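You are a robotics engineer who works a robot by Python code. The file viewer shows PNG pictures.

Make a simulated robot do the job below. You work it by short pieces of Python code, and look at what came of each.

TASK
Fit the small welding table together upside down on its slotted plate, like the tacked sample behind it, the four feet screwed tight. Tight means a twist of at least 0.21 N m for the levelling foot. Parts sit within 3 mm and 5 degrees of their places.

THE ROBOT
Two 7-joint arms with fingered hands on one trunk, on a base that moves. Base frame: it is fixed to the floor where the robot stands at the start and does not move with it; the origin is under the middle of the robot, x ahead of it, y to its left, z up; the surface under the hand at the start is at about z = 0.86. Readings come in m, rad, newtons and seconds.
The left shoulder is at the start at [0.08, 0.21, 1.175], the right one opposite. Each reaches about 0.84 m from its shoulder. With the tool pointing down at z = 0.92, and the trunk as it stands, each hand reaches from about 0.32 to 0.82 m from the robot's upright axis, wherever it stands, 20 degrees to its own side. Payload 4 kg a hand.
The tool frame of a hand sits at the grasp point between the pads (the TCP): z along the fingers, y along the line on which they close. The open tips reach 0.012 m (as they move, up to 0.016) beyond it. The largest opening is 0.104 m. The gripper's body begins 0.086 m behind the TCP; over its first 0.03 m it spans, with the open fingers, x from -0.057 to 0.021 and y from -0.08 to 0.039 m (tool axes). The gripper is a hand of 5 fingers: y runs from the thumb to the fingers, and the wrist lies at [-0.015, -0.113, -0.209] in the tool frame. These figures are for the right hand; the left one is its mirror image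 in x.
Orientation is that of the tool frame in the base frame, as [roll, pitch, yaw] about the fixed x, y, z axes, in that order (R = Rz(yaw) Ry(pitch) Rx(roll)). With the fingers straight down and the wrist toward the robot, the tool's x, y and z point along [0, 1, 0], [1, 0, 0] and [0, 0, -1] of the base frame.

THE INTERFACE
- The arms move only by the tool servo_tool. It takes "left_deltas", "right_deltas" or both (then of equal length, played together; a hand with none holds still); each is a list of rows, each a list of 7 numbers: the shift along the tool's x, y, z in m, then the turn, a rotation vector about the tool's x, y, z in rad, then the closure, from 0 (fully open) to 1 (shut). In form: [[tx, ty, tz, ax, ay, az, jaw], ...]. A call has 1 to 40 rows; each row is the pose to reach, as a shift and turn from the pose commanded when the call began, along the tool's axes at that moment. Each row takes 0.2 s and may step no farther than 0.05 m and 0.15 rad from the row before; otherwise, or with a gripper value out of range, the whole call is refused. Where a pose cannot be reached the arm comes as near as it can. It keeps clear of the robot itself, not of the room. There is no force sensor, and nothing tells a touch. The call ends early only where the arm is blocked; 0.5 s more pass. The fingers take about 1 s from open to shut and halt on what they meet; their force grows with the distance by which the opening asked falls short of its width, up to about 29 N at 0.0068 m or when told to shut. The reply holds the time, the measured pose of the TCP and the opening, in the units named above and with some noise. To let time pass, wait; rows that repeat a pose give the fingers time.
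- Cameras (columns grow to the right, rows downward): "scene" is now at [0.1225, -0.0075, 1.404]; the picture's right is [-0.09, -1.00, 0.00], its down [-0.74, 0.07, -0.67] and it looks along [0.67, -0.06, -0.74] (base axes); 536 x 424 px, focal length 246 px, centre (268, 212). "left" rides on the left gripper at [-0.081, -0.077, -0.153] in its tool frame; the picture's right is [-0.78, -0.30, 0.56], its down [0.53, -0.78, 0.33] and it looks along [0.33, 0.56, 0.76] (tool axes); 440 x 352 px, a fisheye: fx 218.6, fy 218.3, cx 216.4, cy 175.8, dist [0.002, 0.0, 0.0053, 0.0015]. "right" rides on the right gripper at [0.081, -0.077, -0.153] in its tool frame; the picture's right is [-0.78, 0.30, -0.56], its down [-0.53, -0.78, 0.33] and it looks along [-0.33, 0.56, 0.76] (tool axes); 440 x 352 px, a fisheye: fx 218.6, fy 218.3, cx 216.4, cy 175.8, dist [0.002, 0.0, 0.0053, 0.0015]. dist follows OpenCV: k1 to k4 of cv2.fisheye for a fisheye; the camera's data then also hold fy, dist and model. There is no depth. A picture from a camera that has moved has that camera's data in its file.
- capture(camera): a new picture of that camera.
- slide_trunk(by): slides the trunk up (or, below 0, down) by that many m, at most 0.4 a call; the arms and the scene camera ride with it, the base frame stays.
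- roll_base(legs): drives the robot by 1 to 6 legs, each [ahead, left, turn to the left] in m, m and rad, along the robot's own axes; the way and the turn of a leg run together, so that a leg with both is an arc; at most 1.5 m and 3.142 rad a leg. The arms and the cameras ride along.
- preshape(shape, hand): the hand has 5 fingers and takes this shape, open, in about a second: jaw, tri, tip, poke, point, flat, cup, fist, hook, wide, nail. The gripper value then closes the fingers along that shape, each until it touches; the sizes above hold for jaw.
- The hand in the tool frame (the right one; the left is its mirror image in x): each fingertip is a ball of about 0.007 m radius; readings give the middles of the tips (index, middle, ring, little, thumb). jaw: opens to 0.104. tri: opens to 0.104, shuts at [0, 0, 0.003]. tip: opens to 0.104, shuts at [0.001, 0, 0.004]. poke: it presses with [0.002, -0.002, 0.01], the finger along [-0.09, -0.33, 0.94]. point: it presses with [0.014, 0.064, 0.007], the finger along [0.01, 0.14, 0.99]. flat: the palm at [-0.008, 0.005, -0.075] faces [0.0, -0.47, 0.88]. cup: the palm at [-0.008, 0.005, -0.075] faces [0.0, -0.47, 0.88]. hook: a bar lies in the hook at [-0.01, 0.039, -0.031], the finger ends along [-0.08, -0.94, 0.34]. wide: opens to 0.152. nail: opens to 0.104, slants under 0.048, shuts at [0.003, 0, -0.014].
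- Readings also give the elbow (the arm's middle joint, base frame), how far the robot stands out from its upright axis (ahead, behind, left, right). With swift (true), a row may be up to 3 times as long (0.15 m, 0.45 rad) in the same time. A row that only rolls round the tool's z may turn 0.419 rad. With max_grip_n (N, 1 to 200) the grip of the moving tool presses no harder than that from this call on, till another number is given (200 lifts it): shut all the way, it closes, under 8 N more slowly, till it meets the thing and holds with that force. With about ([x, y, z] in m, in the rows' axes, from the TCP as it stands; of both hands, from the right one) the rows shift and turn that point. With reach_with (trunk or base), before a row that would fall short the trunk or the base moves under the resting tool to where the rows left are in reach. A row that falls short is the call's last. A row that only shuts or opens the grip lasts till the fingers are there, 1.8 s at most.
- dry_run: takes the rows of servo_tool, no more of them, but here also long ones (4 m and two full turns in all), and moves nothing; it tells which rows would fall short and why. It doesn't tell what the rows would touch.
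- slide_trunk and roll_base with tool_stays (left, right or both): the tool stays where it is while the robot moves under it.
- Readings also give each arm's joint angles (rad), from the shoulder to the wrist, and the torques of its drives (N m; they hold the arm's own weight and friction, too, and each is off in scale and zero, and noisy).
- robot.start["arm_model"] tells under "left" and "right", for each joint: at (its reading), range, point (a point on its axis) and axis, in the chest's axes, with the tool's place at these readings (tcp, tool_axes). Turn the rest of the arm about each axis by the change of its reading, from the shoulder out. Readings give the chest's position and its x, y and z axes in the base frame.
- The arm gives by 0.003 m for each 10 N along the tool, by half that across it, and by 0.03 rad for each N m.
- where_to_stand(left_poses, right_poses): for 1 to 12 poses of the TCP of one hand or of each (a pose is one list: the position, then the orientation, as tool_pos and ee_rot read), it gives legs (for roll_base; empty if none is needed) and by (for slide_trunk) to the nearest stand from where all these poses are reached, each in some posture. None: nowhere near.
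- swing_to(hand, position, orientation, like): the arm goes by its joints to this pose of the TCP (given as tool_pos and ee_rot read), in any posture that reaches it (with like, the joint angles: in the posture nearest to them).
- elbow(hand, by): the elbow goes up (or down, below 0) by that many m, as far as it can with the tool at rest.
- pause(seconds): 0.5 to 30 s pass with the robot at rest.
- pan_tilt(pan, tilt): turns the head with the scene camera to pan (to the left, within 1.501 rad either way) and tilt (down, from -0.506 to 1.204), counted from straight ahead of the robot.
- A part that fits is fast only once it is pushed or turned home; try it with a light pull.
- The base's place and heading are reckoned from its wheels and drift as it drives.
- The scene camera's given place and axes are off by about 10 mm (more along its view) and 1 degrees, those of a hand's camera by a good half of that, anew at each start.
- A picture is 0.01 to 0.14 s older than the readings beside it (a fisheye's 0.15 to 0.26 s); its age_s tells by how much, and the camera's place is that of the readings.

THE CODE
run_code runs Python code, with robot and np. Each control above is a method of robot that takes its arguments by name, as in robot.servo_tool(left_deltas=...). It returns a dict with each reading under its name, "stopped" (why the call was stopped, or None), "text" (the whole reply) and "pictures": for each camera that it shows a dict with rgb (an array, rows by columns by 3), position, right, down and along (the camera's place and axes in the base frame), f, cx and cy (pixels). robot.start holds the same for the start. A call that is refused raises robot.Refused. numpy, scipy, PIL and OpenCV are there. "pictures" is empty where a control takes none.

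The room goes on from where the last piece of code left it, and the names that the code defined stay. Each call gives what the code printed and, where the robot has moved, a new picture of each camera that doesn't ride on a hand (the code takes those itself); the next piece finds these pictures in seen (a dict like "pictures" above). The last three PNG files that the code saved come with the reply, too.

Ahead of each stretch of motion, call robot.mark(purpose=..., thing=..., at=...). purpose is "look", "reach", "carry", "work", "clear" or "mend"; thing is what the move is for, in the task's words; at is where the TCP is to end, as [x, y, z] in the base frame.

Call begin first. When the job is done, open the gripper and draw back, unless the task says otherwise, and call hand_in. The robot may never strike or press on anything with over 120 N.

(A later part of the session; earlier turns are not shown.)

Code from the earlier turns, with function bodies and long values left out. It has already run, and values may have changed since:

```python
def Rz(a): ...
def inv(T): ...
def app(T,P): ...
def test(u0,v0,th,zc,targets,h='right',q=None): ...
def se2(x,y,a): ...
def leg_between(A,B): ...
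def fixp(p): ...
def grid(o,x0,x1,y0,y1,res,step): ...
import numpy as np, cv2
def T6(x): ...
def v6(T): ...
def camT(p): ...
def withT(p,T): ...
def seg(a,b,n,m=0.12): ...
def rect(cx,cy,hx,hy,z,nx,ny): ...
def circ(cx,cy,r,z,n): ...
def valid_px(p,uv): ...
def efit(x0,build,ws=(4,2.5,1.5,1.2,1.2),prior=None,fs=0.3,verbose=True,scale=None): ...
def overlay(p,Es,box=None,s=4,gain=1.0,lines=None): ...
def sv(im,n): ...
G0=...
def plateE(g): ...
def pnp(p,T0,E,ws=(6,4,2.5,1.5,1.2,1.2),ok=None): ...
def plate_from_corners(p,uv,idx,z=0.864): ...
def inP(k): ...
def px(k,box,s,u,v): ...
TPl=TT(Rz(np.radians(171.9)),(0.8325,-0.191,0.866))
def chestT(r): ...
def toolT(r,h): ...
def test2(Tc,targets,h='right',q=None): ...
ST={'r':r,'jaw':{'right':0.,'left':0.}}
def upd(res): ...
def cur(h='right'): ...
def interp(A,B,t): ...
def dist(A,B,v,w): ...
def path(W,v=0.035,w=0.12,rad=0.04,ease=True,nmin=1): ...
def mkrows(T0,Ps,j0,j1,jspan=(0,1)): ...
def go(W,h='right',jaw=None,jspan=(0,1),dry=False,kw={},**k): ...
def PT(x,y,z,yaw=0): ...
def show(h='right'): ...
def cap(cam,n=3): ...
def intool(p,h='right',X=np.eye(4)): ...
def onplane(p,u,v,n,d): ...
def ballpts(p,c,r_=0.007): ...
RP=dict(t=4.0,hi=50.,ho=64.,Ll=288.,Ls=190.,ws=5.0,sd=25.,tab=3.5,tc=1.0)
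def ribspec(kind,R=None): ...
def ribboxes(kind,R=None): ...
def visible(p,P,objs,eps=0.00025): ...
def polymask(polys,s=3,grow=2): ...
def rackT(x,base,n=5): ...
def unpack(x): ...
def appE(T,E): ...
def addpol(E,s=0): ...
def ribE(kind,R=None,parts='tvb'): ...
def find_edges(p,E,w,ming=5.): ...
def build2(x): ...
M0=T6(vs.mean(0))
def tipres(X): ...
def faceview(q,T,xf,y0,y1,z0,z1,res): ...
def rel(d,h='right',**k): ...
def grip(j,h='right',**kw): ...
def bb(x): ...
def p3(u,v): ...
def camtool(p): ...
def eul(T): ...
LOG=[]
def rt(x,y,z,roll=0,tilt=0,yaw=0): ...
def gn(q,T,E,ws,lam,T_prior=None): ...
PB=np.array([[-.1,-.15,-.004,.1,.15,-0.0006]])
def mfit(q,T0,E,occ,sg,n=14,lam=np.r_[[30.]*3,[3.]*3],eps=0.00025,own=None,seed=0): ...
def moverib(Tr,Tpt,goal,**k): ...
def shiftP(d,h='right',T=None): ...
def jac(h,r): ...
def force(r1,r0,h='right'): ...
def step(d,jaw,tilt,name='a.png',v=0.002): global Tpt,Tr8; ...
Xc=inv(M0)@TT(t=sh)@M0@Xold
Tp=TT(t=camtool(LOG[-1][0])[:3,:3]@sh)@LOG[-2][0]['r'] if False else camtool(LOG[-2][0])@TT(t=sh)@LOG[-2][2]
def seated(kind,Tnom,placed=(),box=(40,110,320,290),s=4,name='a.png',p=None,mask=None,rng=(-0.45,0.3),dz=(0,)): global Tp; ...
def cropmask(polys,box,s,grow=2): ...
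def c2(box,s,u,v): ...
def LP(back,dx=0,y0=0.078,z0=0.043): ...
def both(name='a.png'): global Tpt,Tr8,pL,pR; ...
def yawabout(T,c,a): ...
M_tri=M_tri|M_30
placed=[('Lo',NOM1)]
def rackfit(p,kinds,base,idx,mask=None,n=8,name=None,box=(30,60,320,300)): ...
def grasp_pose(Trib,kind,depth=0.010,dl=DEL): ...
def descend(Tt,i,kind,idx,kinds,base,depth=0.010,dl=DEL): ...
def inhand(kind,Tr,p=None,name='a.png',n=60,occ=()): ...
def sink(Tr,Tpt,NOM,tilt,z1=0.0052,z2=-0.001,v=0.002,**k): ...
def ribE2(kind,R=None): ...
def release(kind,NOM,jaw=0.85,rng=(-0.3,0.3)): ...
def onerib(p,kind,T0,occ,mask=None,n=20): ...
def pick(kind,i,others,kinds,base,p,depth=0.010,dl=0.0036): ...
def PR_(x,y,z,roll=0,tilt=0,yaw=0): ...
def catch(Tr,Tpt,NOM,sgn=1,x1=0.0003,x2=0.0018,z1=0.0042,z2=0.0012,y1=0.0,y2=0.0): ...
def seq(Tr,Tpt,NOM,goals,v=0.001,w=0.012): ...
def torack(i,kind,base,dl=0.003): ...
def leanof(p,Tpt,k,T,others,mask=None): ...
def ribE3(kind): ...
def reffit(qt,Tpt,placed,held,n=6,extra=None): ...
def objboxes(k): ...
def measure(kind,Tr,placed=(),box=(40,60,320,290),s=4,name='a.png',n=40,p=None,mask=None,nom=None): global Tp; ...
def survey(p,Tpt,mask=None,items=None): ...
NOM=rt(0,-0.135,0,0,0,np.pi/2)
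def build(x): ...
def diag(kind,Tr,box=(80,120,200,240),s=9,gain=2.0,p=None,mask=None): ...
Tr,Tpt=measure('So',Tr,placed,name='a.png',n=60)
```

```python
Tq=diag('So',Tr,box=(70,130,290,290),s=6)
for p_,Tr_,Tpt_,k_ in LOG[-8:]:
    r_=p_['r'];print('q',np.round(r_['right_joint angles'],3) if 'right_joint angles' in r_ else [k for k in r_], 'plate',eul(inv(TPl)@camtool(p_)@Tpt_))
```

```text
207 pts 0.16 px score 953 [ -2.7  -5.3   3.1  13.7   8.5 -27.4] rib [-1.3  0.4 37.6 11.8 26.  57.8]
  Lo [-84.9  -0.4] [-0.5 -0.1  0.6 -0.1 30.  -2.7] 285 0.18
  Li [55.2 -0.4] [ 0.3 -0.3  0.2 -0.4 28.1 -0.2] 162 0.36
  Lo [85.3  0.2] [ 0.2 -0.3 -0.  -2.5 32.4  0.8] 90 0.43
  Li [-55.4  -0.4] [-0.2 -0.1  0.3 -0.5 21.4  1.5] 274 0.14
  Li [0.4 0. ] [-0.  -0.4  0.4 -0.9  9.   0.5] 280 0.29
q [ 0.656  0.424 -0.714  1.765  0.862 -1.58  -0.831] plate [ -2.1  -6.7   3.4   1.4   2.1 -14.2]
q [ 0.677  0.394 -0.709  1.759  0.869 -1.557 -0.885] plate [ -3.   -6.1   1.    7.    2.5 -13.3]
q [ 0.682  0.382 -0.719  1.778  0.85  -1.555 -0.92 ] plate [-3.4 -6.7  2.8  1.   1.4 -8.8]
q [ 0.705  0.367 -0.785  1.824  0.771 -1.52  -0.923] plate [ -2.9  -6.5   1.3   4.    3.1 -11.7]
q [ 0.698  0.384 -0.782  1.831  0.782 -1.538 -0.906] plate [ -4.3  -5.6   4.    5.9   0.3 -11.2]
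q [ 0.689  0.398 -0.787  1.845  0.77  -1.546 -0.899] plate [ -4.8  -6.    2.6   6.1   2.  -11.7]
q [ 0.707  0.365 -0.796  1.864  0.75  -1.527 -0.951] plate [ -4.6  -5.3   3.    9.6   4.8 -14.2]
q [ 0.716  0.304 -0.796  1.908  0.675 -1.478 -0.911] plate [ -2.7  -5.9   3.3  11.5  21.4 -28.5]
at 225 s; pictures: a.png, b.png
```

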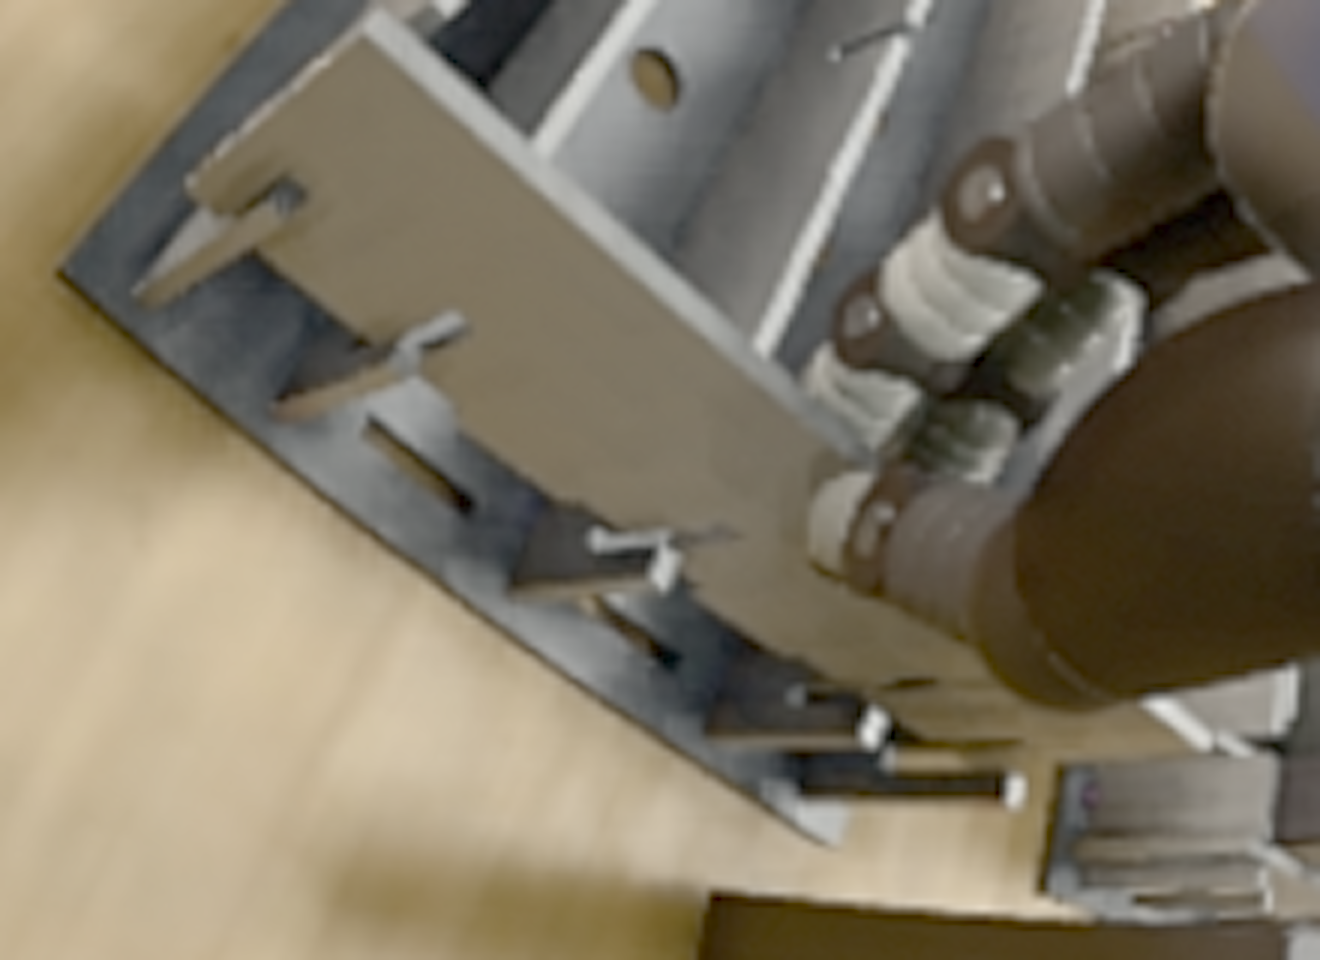

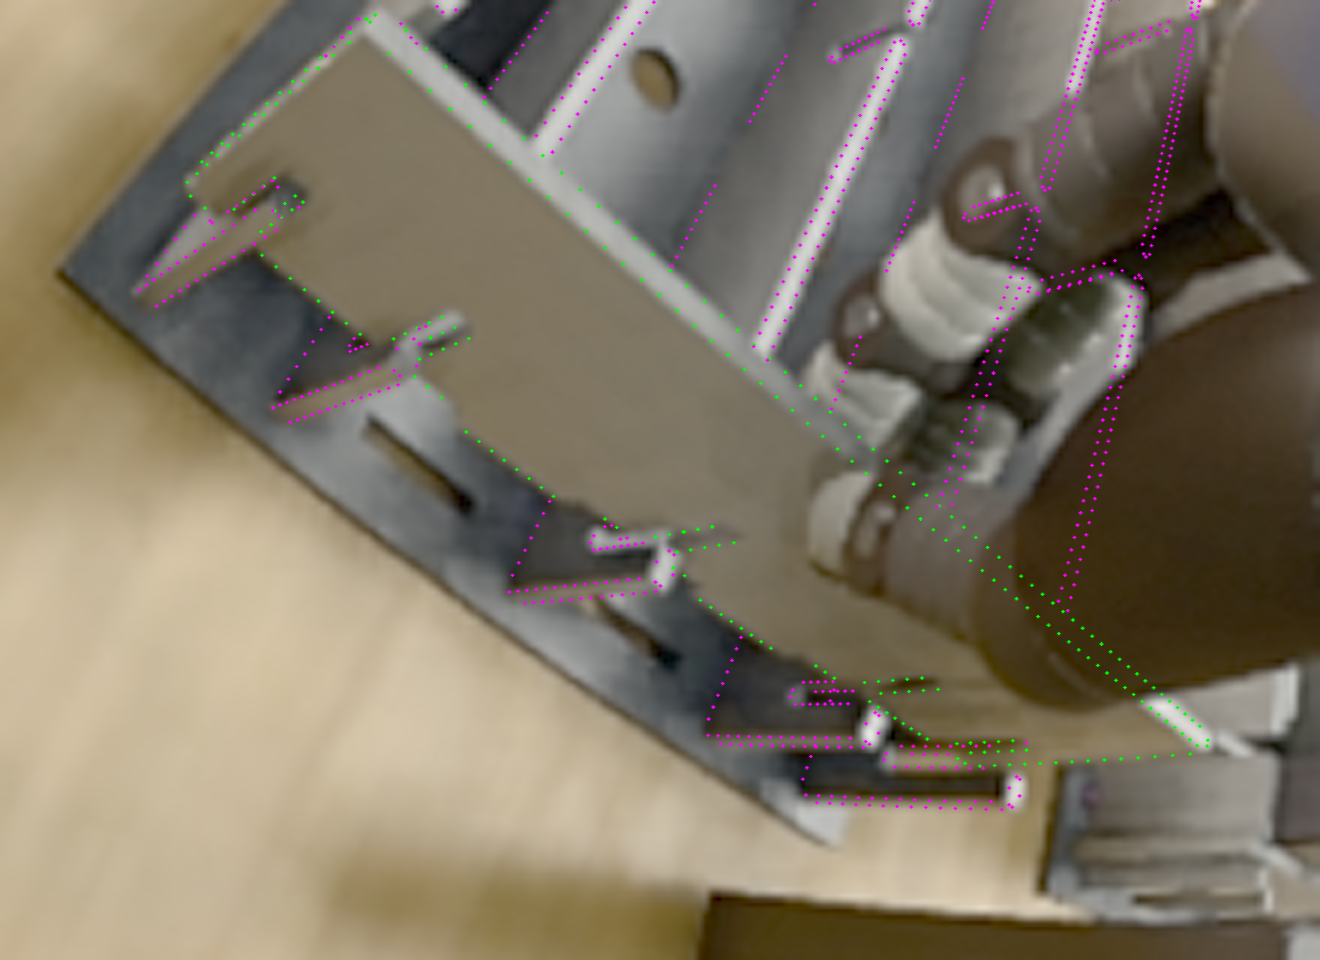

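```python
ent=[L_ for L_ in LOG if L_[3]=='So'][1:]
qs=[withT(e[0],M0@Xc) for e in ent]
Eb=ribE2('So');t_=RP['t']/2000;H_=RP['ho']/1000;L_2=RP['Ls']/2000
isend=np.abs(np.abs(Eb[:,1])-L_2)<1e-6; istop=np.abs(Eb[:,2]-H_)<1e-6
isslot=(np.abs(Eb[:,5])>0.9)&~isend
vs_=[visible(q_,appE(e[1],Eb),[(e[1],ribboxes('So'))])&visible(q_,appE(e[1],Eb),[(e[2],PB)]+[(e[2]@T,ribboxes(k)) for k,T in placed]) for q_,e in zip(qs,ent)]
def bld(x):
    E=Eb.copy();E[isend&(E[:,1]>0),1]+=x[0];E[isend&(E[:,1]<0),1]-=x[1];E[istop,2]+=x[2]
    E[istop&(np.abs(E[:,4])>0.9),0]*=1+x[3]/t_
    return [(q_,appE(e[1]@T6(x[4+6*i:10+6*i]),E[v])) for i,(q_,e,v) in enumerate(zip(qs,ent,vs_))]
x,sd=efit(np.zeros(4+6*len(ent)),bld,ws=(2,1.5,1.2,1.2),prior=lambda x:np.r_[x[:2]*50,x[2]*300,x[3]*300,x[4:]*10])
print((x[:4]*1000).round(2),(sd[:4]*1000).round(2))
for i,e in enumerate(ent): print(eul(inv(e[2]@NOM)@e[1]),'->',eul(inv(e[2]@NOM)@e[1]@T6(x[4+6*i:10+6*i])),(sd[4+6*i:10+6*i]*1000).round(1))
print(G0)
```

```text
fit: ['183/260 0.22', '185/260 0.21', '187/254 0.19', '175/252 0.17', '176/252 0.17', '192/252 0.21', '179/239 0.14', '180/242 0.20', '180/240 0.19', '191/245 0.17', '202/256 0.16', '205/264 0.20', '199/262 0.19']
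[0.32 0.45 0.69 0.09] [0.05 0.2  0.23 0.01]
[-0.7  1.7 57.5 10.2 15.4 27.6] -> [-0.3  1.5 56.8  7.1 11.2 25.6] [0.2 0.1 0.4 3.2 3.2 2. ]
[-0.7  1.8 57.6  9.2 15.1 27. ] -> [-0.3  1.4 56.7  7.4 11.2 25.7] [0.2 0.1 0.4 3.2 3.2 2. ]
[ -1.6   0.7  43.2  10.9  -7.3 -23.8] -> [ -0.8   0.4  41.5   3.1  -7.8 -29.1] [0.2 0.1 0.4 3.8 3.2 2.4]
[  0.5   0.2  36.6   3.   28.7 -46.4] -> [  1.1  -0.1  35.2  -0.3  26.1 -48.6] [0.2 0.1 0.4 3.8 3.4 2.6]
[  0.4   0.3  36.7   5.   28.1 -45.1] -> [  1.1  -0.1  35.2   0.5  25.9 -48.1] [0.2 0.1 0.4 3.7 3.3 2.5]
[  0.4   0.4  35.7   2.   25.3 -15. ] -> [  1.    0.1  34.4  -1.7  22.5 -17.4] [0.2 0.1 0.3 3.6 3.3 2.5]
[ -0.2   1.2  32.9  55.4  -4.2 -16.1] -> [  0.2   1.   31.9  53.5  -8.3 -17.4] [0.2 0.1 0.3 3.  3.4 2.1]
[ -1.    2.3  33.3  81.9 -28.7  -1.4] -> [ -0.4   2.   31.9  79.1 -30.3  -4. ] [0.2 0.1 0.3 2.8 3.4 2.1]
[-0.7  2.2 31.8 75.6 -7.7 -6.7] -> [-0.1  1.8 30.5 72.9 -9.4 -9.3] [0.2 0.1 0.3 2.5 3.5 1.9]
[  0.6   1.7  34.3  44.9 -12.4 -25.1] -> [  1.2   1.3  32.9  42.6 -14.6 -27.1] [0.2 0.1 0.3 2.9 3.4 2.1]
[ -0.7   1.5  39.8  40.5  15.3 -16.2] -> [ -0.1   1.1  38.5  38.   12.9 -18.5] [0.2 0.1 0.3 2.5 3.4 1.9]
[-3.   1.5 38.4 15.9 39.4 91.3] -> [-2.5  1.1 37.3 12.9 36.6 89.1] [0.2 0.1 0.3 2.4 3.4 1.7]
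[-0.8  0.8 37.1 -1.3 24.5 58.9] -> [-0.3  0.4 36.  -5.8 21.6 55.9] [0.2 0.2 0.3 2.5 3.4 1.8]
{'hx': 100.2, 'hy': 150.1, 'x1': 55, 'x2': 85, 'y1': 105, 'y2': 135, 'w': 4.85, 'ti1': 25, 'ti2': 80, 'li': 16.8, 'to': 52, 'lo': 36.9, 'si': 70, 'lsi': 14.8, 'so': 27.5, 'lso': 26.8, 'ox': 27.5, 'oy1': 25, 'oy2': 75, 'r': 8}
at 225 s; pictures: none, as the robot has not moved
```

```python
RP['Ls']=190.9
_ribspec0=globals().get('_ribspec0',ribspec)
def ribspec(kind,R=None):
    R_,H,L,sl,tabs=_ribspec0(kind,R)
    return R_,H+(0.0006 if kind[0]=='S' else 0),L,sl,tabs
def seq(Tr,Tpt,NOM,goals,v=0.001,w=0.012,**k):
    r0=ST['r'];A=cur();W=[A@Tpt@NOM@rt(*g_)@inv(Tr) for g_ in goals]
    go(W,v=v,w=w,rad=0.0003,ease=True,**k);print('  asked',eul(inv(A)@W[-1]),'got',eul(inv(A)@cur()),'F',force(ST['r'],r0))
def ends(Tr,Tpt,nom=None):
    D=inv(Tpt@(NOM if nom is None else nom))@Tr
    print('  slot tops near/far',[(app(D,np.array([0,y,0.022]))*1000-[0,y*1000,22]).round(1).tolist() for y in(0.085,-0.085)])
Tr,Tpt=measure('So',Tr,placed,name=None,n=30);ends(Tr,Tpt)
seq(Tr,Tpt,NOM,[(-0.0003,0.0005,0.0385,-0.003,0.02,0.05),(-0.0004,0.0005,0.0385,-0.002,0.01,0.022)],v=0.002,w=0.02)
Tr,Tpt=measure('So',Tr,placed,name='a.png',n=60);ends(Tr,Tpt)
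```

```text
197 pts 0.22 px score 768 | 1085 pts 0.33 px | in hand [ -5.6  16.1  -0.3 258.8  79.  -15.7] plate [ -2.7  -5.9   3.3  11.4  21.3 -28.5] 
  RIB vs place [-0.2  0.2 35.9 -5.4 22.1 56.3] tips [[11.4, 4.6, 4.3], [-8.0, 5.6, 3.5], [1.0, -7.7, 3.0]]
  slot tops near/far [[-4.5, 0.3, 35.4], [5.0, 0.5, 36.4]]
  asked [-0.7 -0.7 -2.6 -2.8  1.2 36.3] got [-2.2  0.1 -3.1  2.1  2.3 37.2] F [-1.7 -0.6  1. ]
191 pts 0.28 px score 749 | 1134 pts 0.33 px | in hand [ -6.1  16.    0.  261.3  84.2 -12.7] plate [ -3.6  -5.7   5.    6.7   2.6 -12.4] 
  RIB vs place [-0.8 -0.4 38.  19.7 12.1  5.8] tips [[11.4, 4.6, 4.3], [-8.0, 5.6, 3.5], [1.0, -7.7, 3.0]]
  slot tops near/far [[-1.1, -0.9, 39.6], [-0.1, -0.8, 36.3]]
at 226 s; pictures: scene, a.png
```

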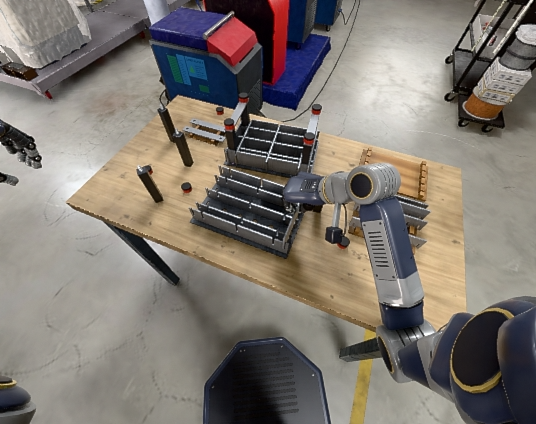

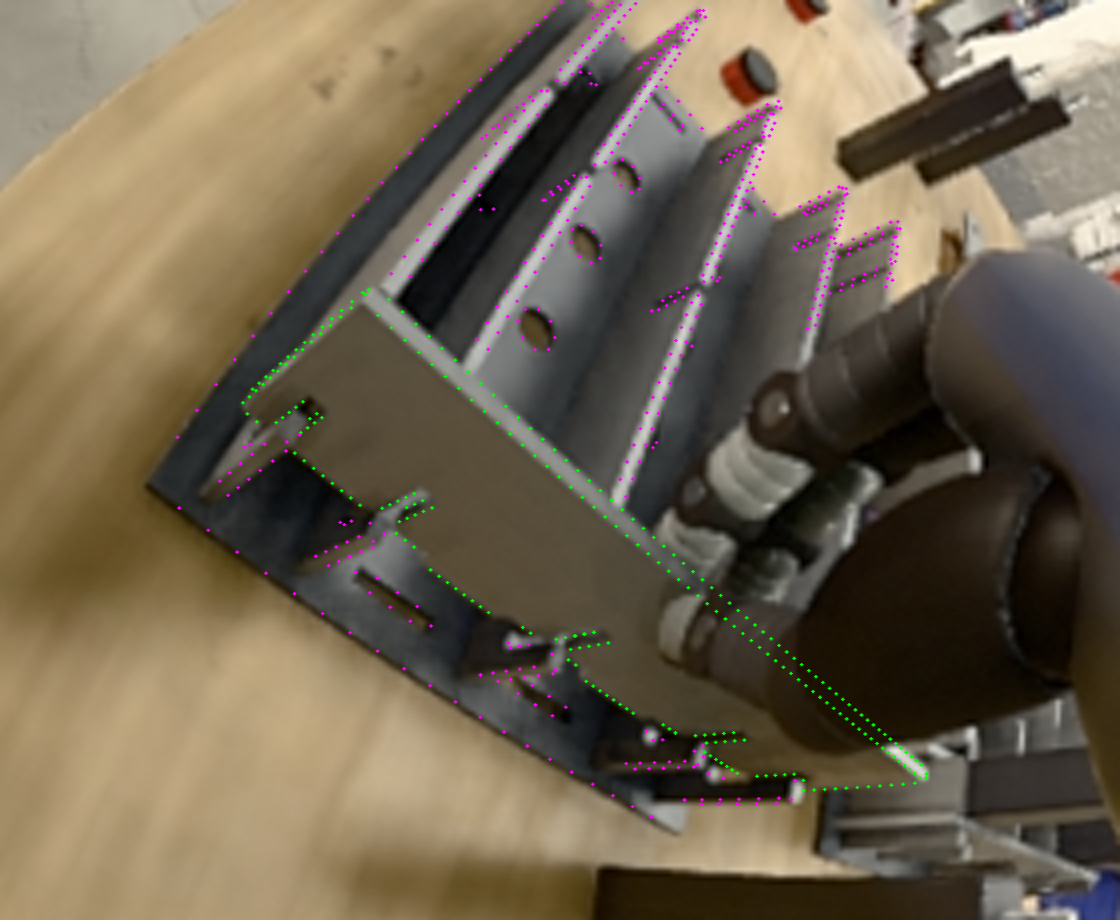

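```python
seq(Tr,Tpt,NOM,[(-0.0004,0.0002,0.0365,0.002,0.008,0.001),(-0.0003,0.0002,0.031,0.0,0.005,0.001)],v=0.002,w=0.012)
Tr,Tpt=measure('So',Tr,placed,name='a.png',n=60);ends(Tr,Tpt)
```

```text
asked [  3.2  -0.3   6.3  -5.9 -20.1   5. ] got [  2.9  -1.6   7.2  -3.9 -21.6   7. ] F [-2.2 -0.6 -1.9]
172 pts 0.23 px score 692 | 1129 pts 0.31 px | in hand [ -5.6  17.7  -0.6 298.1  95.2 -26.6] plate [ -5.   -5.5   2.4   7.2   4.2 -15.1] 
  RIB vs place [ 0.5  0.8 31.4 35.7 14.4 -9.1] tips [[9.7, 4.8, 4.1], [-8.0, 5.6, 3.5], [1.7, -6.7, 2.4]]
  slot tops near/far [[1.6, -0.1, 34.4], [0.0, 0.0, 28.3]]
at 228 s; pictures: scene, a.png
```

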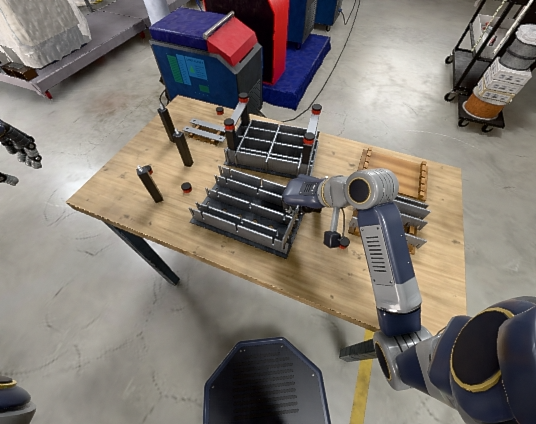

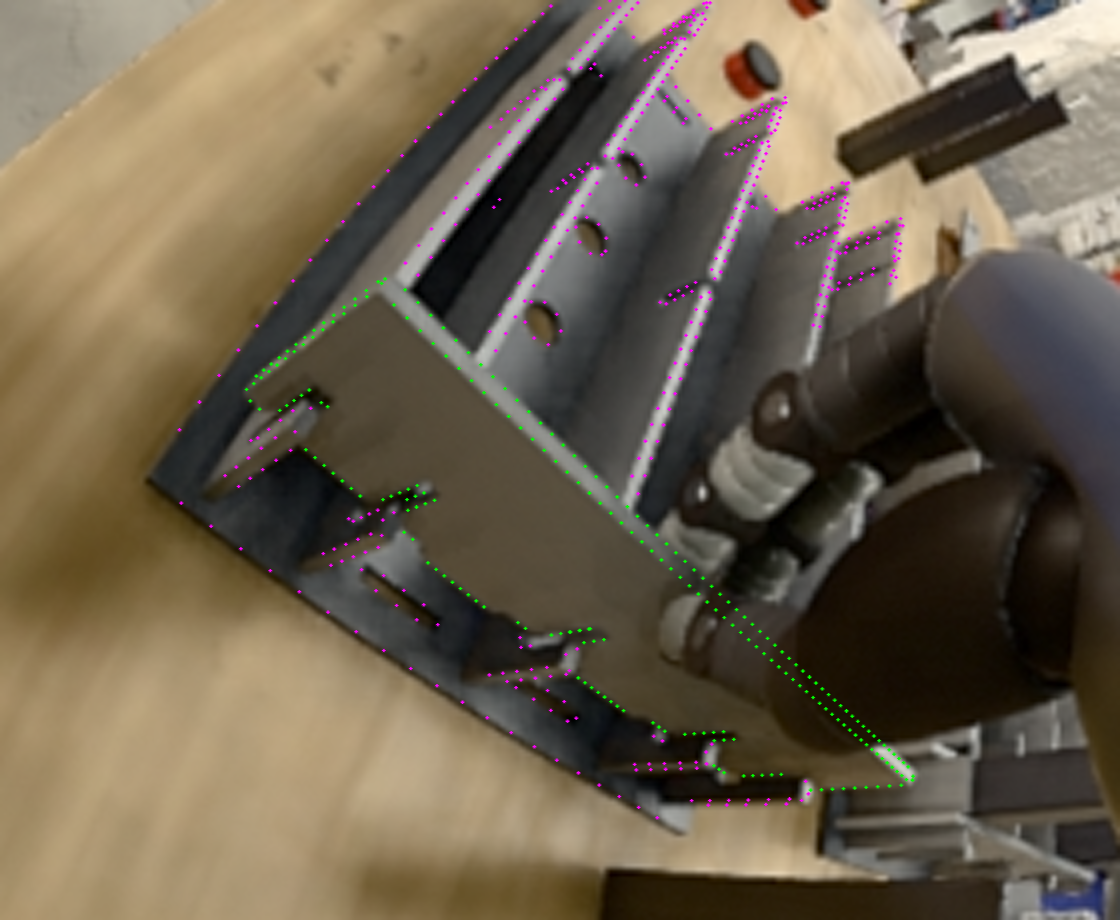

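```python
seq(Tr,Tpt,NOM,[(-0.0011,0.0006,0.0316,0.025,0.012,0.014)],v=0.0008,w=0.012)
Tr,Tpt=measure('So',Tr,placed,name='a.png',n=60,box=(70,110,290,290),s=5);ends(Tr,Tpt)
```

```text
asked [  0.3  -1.6  -0.5  -8.3  -9.1 -22.4] got [  0.8  -0.9   0.3 -13.4  -9.4 -21.2] F [1.5 1.4 0.4]
171 pts 0.22 px score 722 | 1086 pts 0.33 px | in hand [ -4.5  17.4  -0.2 305.4  78.7 -45. ] plate [-5.1 -6.6  3.8  7.5 -3.9 -7.9] 
  RIB vs place [  0.4   0.9  31.9  38.1 -10.2  -8.6] tips [[7.5, 6.3, 2.9], [-8.0, 5.6, 3.5], [0.1, -6.5, 2.8]]
  slot tops near/far [[0.9, -0.0, 35.1], [-0.6, 0.1, 28.6]]
at 229 s; pictures: scene, a.png
```

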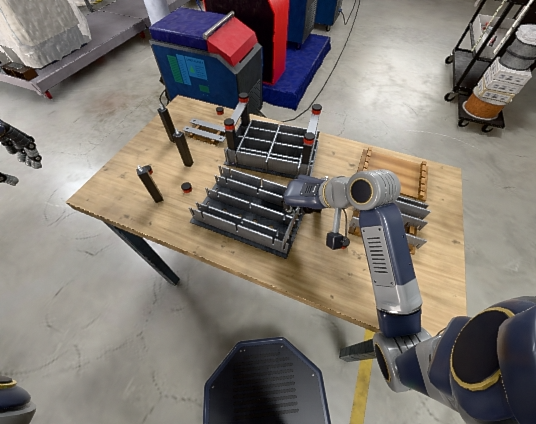

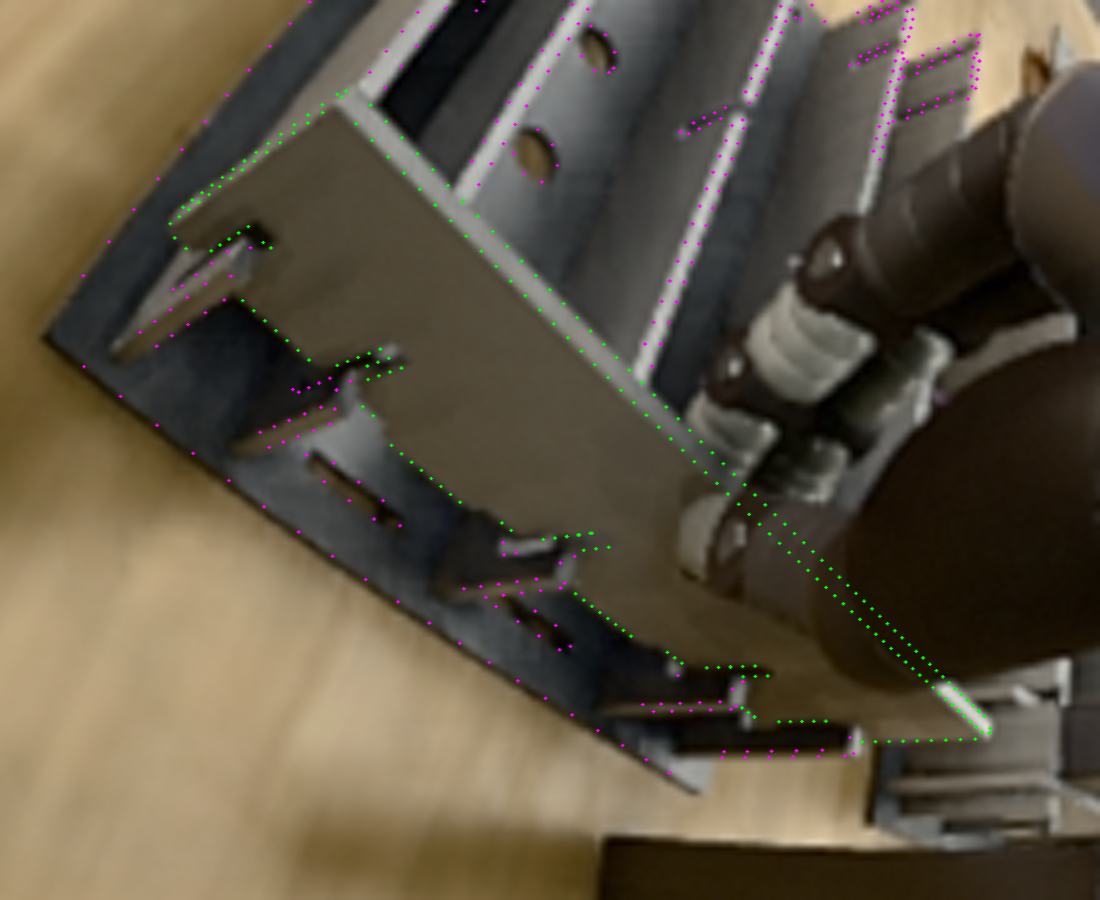

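```python
seq(Tr,Tpt,NOM,[(0.0,0.0009,0.0338,0.046,-0.008,-0.002)],v=0.001,w=0.012)
Tr,Tpt=measure('So',Tr,placed,name='a.png',n=60,box=(70,110,290,290),s=5);ends(Tr,Tpt)
```

```text
asked [-0.9 -0.1 -1.7  0.1  8.5 -6.4] got [ 0.9  0.4 -0.8  4.1 11.9 -9.7] F [-0.2 -0.9  2.4]
180 pts 0.23 px score 729 | 1078 pts 0.28 px | in hand [ -5.2  15.2   0.5 263.2  72.5 -34.8] plate [ -5.1  -6.1   3.8   5.8   4.1 -13.8] 
  RIB vs place [ -1.6  -0.3  33.1   0.6 -10.1  10.9] tips [[7.7, 5.8, 4.0], [-8.0, 5.6, 3.5], [0.1, -6.5, 2.8]]
  slot tops near/far [[-2.7, -0.3, 33.2], [-0.9, -0.3, 33.1]]
at 230 s; pictures: scene, a.png
```

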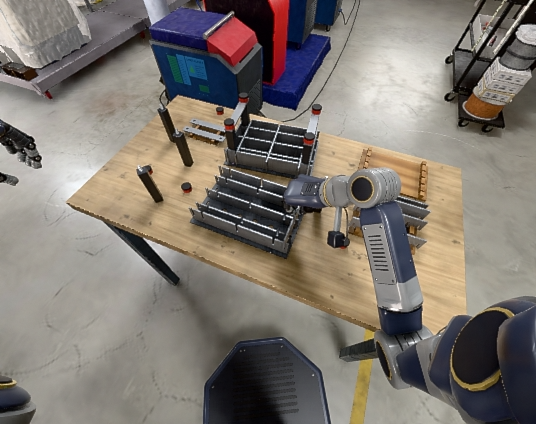

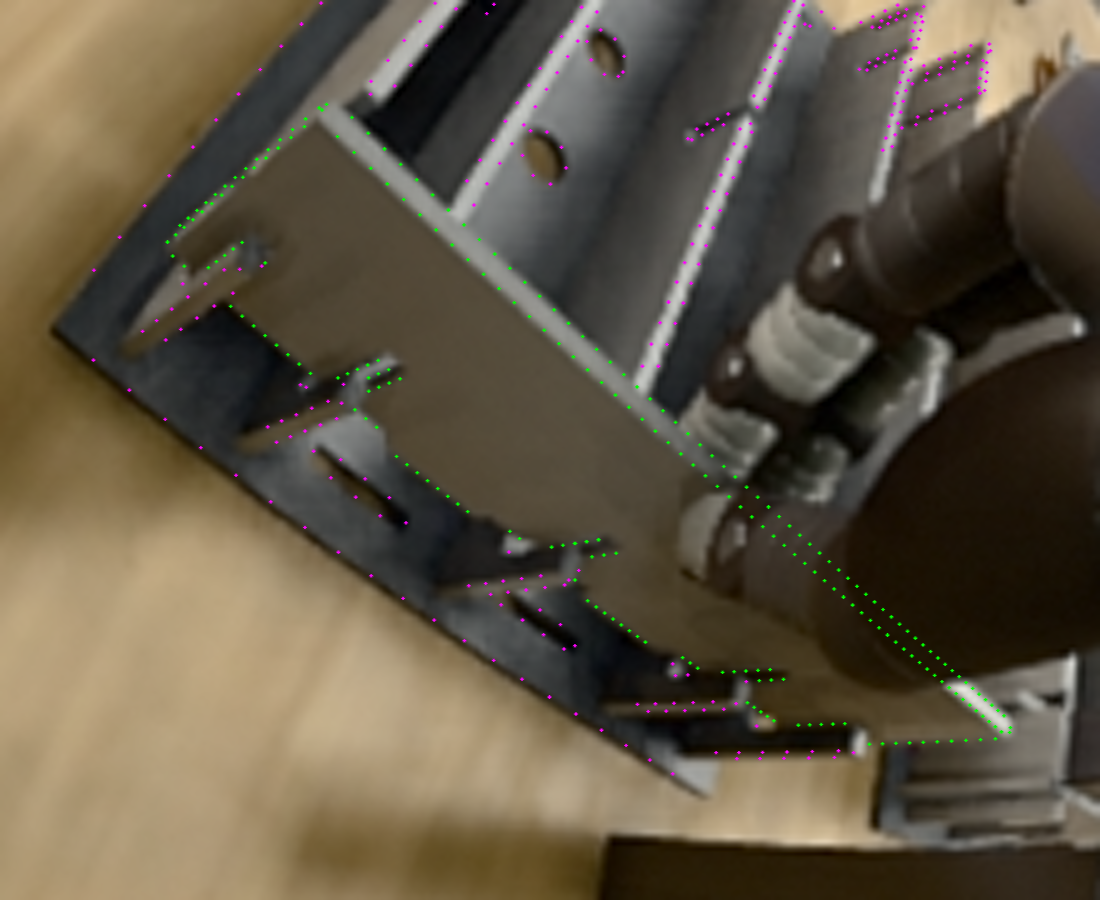

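```python
seq(Tr,Tpt,NOM,[(-0.0005,0.0,0.0330,0.0,-0.003,0.001),(-0.0005,0.0,0.0305,0.0,-0.003,0.001)],v=0.001,w=0.012)
Tr,Tpt=measure('So',Tr,placed,name='a.png',n=60,box=(70,110,290,290),s=5);ends(Tr,Tpt)
```

```text
asked [ 0.9  1.2  2.6  9.5 -1.1  7.6] got [-0.8  0.7  1.4  4.5  1.5  5.9] F [ 1.5  2.5 -2.9]
182 pts 0.25 px score 733 | 1073 pts 0.28 px | in hand [ -7.   15.3   0.4 263.9 107.4 -28.2] plate [ -5.1  -7.7   2.4   5.3   4.  -13.8] 
  RIB vs place [-1.5 -0.3 31.8  0.5 28.5  9.6] tips [[8.2, 6.7, 3.1], [-8.0, 5.6, 3.5], [0.1, -6.5, 2.8]]
  slot tops near/far [[-1.7, -0.4, 31.8], [-0.1, -0.3, 31.7]]
at 231 s; pictures: scene, a.png
```

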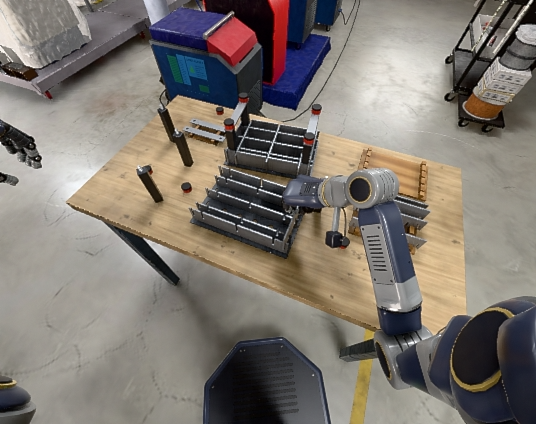

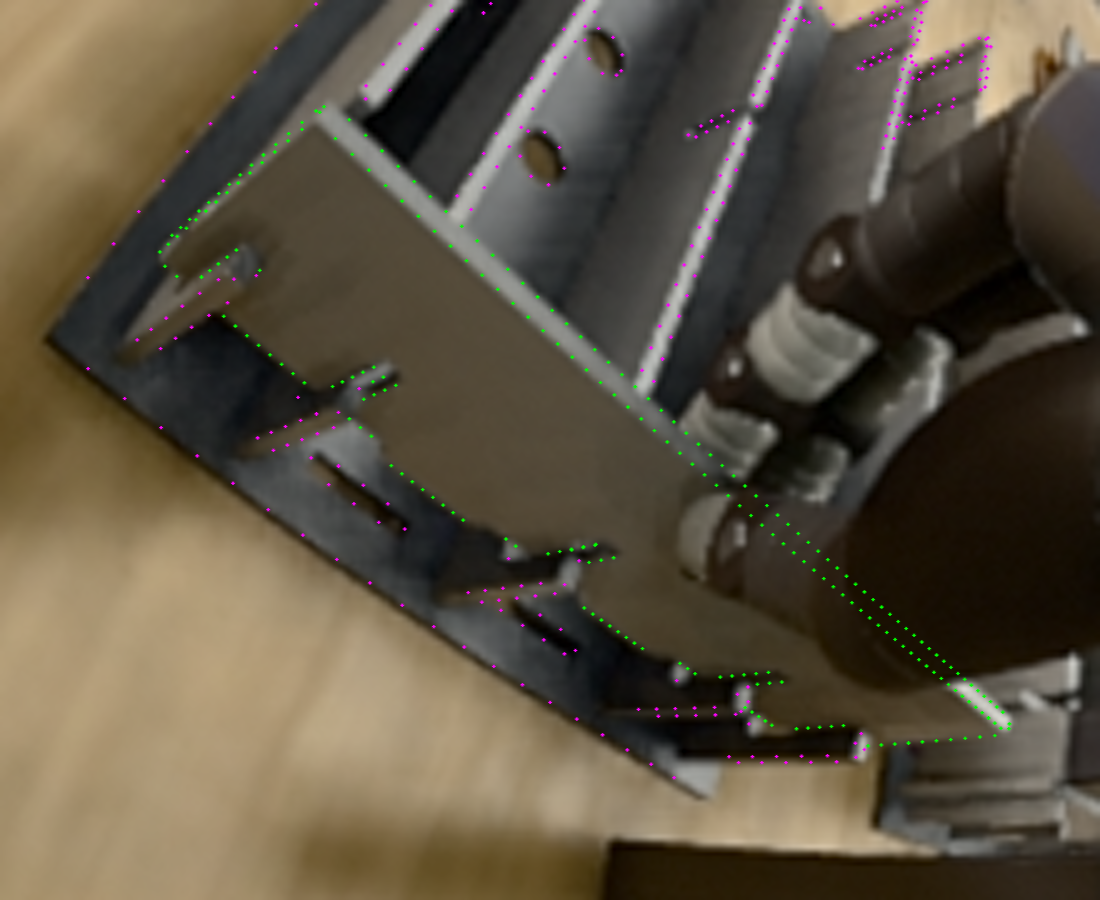

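```python
seq(Tr,Tpt,NOM,[(-0.0008,0.0,0.0275,0.0,0.012,0.002)],v=0.0012,w=0.012)
Tr,Tpt=measure('So',Tr,placed,name='a.png',n=60,box=(70,110,290,290),s=5);ends(Tr,Tpt)
```

```text
asked [  1.4  -0.4   4.  -13.9  -1.5  11.6] got [ 1.4 -0.4  3.4 -6.7 -6.  12.1] F [-0.5  0.3  0.7]
166 pts 0.18 px score 679 | 1078 pts 0.28 px | in hand [ -6.5  15.6  -0.2 254.2 102.6 -27.3] plate [ -4.3  -5.    4.    6.6   3.8 -13.2] 
  RIB vs place [ -1.3  -0.6  26.9 -13.2  14.3   1.3] tips [[7.9, 4.5, 3.4], [-6.7, 6.5, 4.0], [0.1, -6.5, 2.8]]
  slot tops near/far [[-1.0, -0.3, 25.8], [-0.8, -0.3, 28.0]]
at 233 s; pictures: scene, a.png
```

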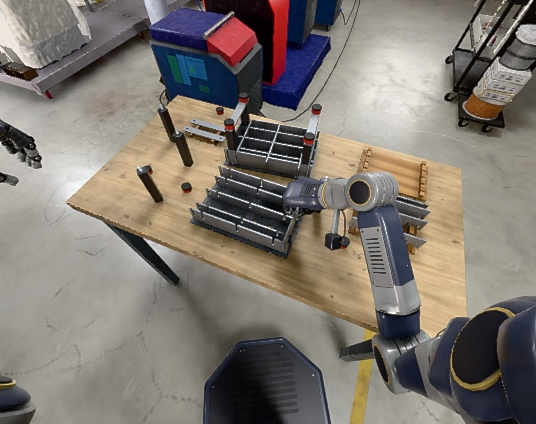

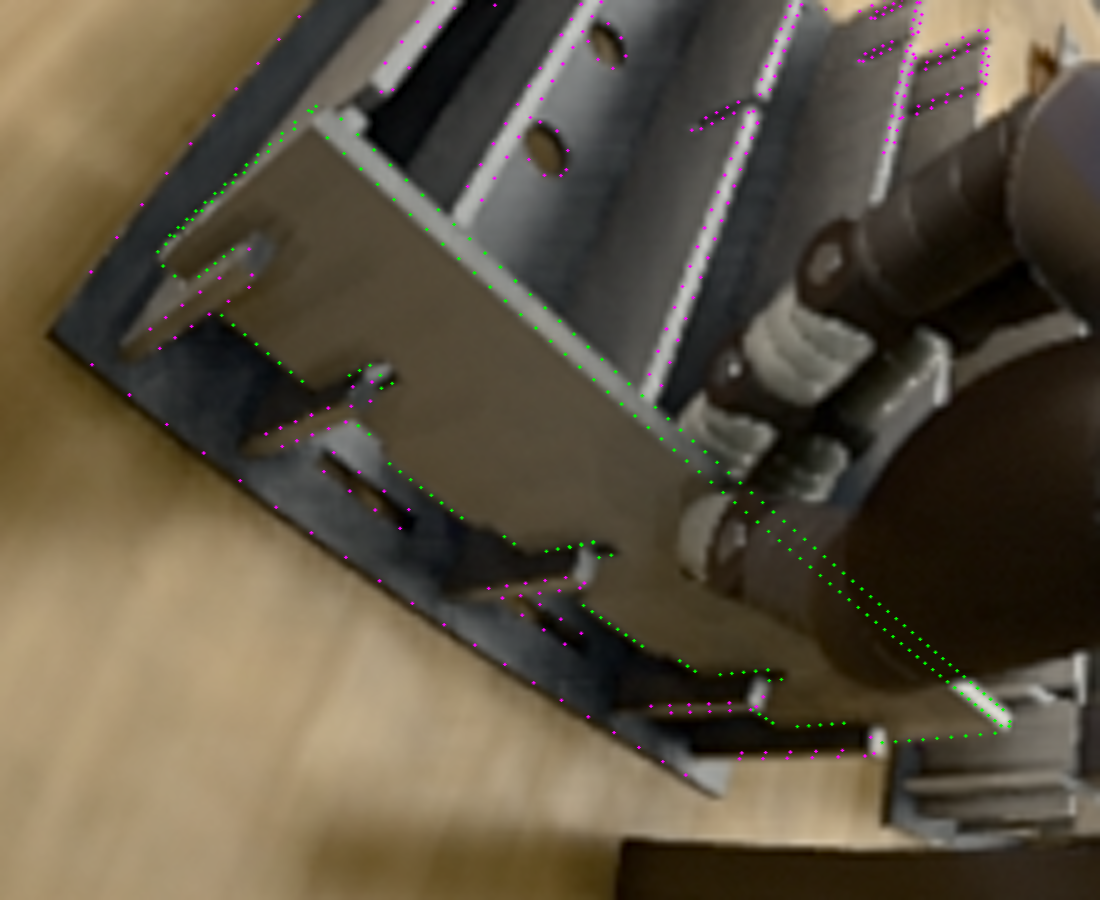

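```python
seq(Tr,Tpt,NOM,[(-0.0008,0.0,0.024,-0.002,0.004,0.001),(-0.0008,0.0,0.0135,-0.002,0.004,0.001)],v=0.002,w=0.012)
Tr,Tpt=measure('So',Tr,placed,name='a.png',n=60,box=(70,110,290,290),s=5);ends(Tr,Tpt)
print('tips in P',(app(inv(Tpt),np.array(ST['r']['right_fingertips']))*1000).round(1).tolist())
```

```text
asked [ 3.5 -1.2 12.9 -9.9 10.8  3.9] got [  2.6  -1.1  13.3 -12.7   9.9   2. ] F [-0.3  0.3  0.9]
162 pts 0.20 px score 670 | 1049 pts 0.30 px | in hand [ -7.8  15.6   0.3 281.6 123.6 -23. ] plate [ -5.6  -6.5   2.9   5.8   5.7 -12.7] 
  RIB vs place [-1.8  0.4 14.2 23.  23.7  8.7] tips [[8.8, 5.3, 3.8], [-9.5, 4.7, 3.8], [1.0, -6.4, 2.2]]
  slot tops near/far [[-2.0, -0.1, 16.2], [-0.5, -0.1, 12.3]]
tips in P [[-5.4, -128.0, 59.5], [12.3, -128.6, 64.1], [10.7, -144.2, 134.6], [20.5, -146.8, 142.3], [2.0, -139.8, 61.9]]
at 235 s; pictures: scene, a.png
```

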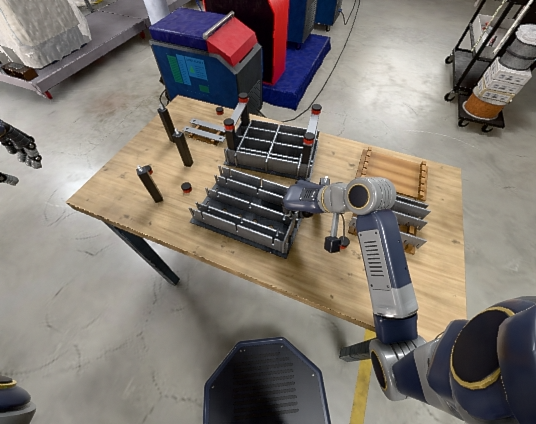

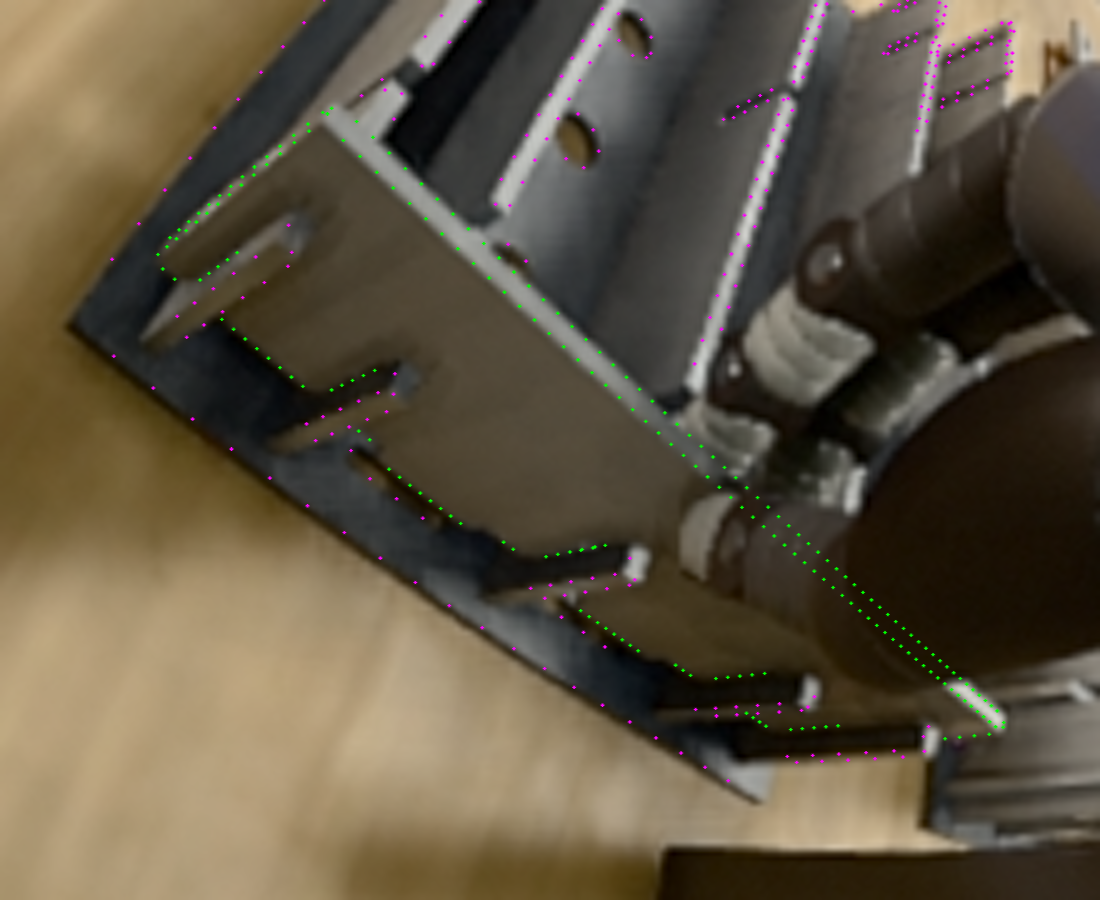

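```python
seq(Tr,Tpt,NOM,[(-0.0005,0.0002,0.0062,0.005,-0.005,0.002)],v=0.002,w=0.012)
robot.mark(purpose='clear',thing='tall cross rib',at=list(map(float,cur()[:3,3])))
go([cur()],jaw=0.87,nmin=3)
Tr,Tpt=seated('So',NOM,placed,rng=(-0.03,0.031),mask=M_tri,name='a.png',dz=(0,0.002,0.004,0.006),box=(70,110,290,290),s=5);ends(Tr,Tpt)
print('tips in P',(app(inv(Tpt),np.array(ST['r']['right_fingertips']))*1000).round(1).tolist())
```

```text
asked [  2.7  -0.9   7.4 -26.  -19.1  12.1] got [  3.2  -0.5   6.9 -25.7 -17.1  18.2] F [0.  0.7 0.8]
102 pts 0.21 px score 418 | 154 pts 0.20 px score 647 | in hand [ -9.3  16.5  -4.3 281.8 120.7 -16.6] plate [ -5.1 -10.7   6.    7.1   9.5 -11.2] 
  RIB vs its place [ 2.2  0.2 -0.6  0.2 -5.8  3. ] tips [[9.2, 12.5, 4.1], [-9.0, 14.1, 4.0], [-0.8, -14.3, 2.6]]
  slot tops near/far [[1.8, 0.2, -0.6], [2.3, 0.2, -0.7]]
tips in P [[-6.9, -117.2, 50.0], [10.5, -115.9, 55.3], [9.6, -143.5, 116.5], [18.8, -146.0, 124.1], [2.8, -144.1, 50.9]]
at 238 s; pictures: scene, a.png
```

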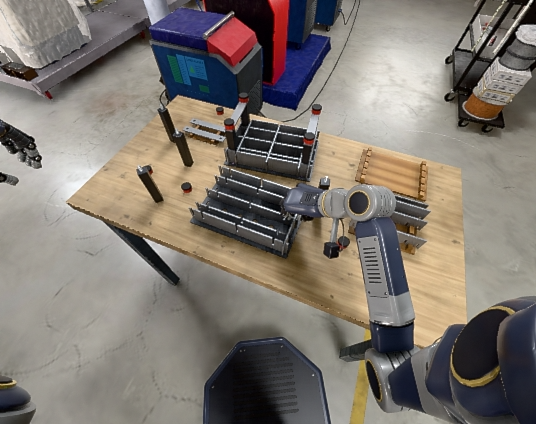

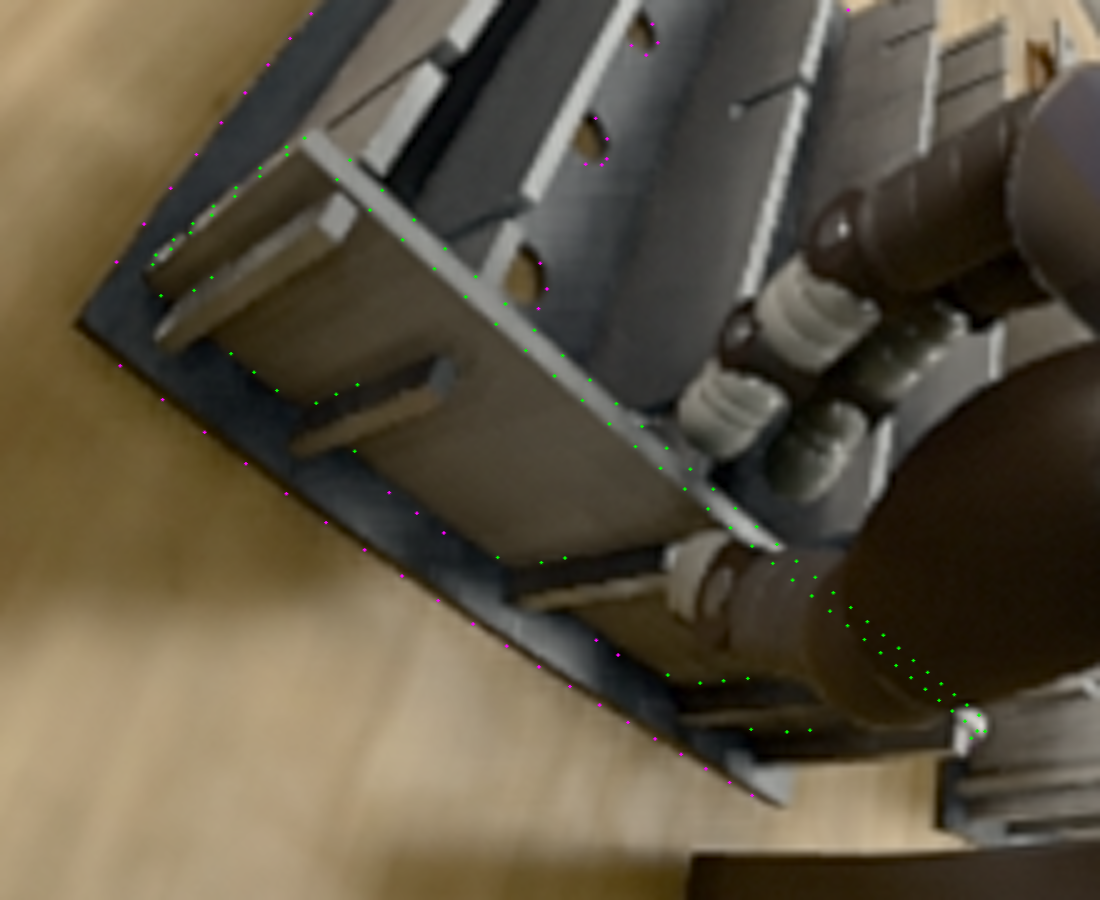

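```python
p=cap('right',8)
Tp=camtool(LOG[-2][0])@LOG[-2][2]
for z in (0,0.0037):
    T0=inv(camtool(p))@Tp@NOM@rt(0,0,z)
    Tr,Tpt=measure('So',T0,placed,name='a.png',n=20,box=(70,110,290,290),s=5,p=p,mask=M_tri);ends(Tr,Tpt)
qt=withT(p,M0@Xc)
Es=[appE(Tpt@NOM@rt(-0.0003,0,z),ribE2('So')) for z in (0,0.0037)]
Es=[E[visible(qt,E,[(Tpt@NOM@rt(0,0,z),ribboxes('So'))]+[(Tpt@T,ribboxes(k)) for k,T in placed])] for E,z in zip(Es,(0,0.0037))]
sv(overlay(qt,Es,(80,120,190,230),10,gain=1.8),'b.png')
```

```text
92 pts 0.15 px score 401 | 1049 pts 0.32 px | in hand [ -1.3  21.3  -5.7 189.9  19.8 -76.8] plate [ -5.1  -8.1   4.8   3.7   8.4 -12.8] 
  RIB vs place [   7.8    4.3   -1.6  -81.6 -127.1  -66. ] tips [[9.2, 12.5, 4.1], [-9.0, 14.1, 4.0], [-0.8, -14.3, 2.6]]
  slot tops near/far [[10.7, 5.8, -8.8], [-0.5, 6.7, 5.1]]
108 pts 0.21 px score 438 | 1016 pts 0.32 px | in hand [ -9.3  16.6  -4.3 282.2 121.5 -16.2] plate [ -5.1  -8.    4.7   3.9   8.1 -12.7] 
  RIB vs place [-0.5 -0.   0.2  2.1 -8.1  5. ] tips [[9.2, 12.5, 4.1], [-9.0, 14.1, 4.0], [-0.8, -14.3, 2.6]]
  slot tops near/far [[-1.1, -0.1, 0.4], [-0.3, -0.1, 0.0]]
at 238 s; pictures: a.png, b.png
```

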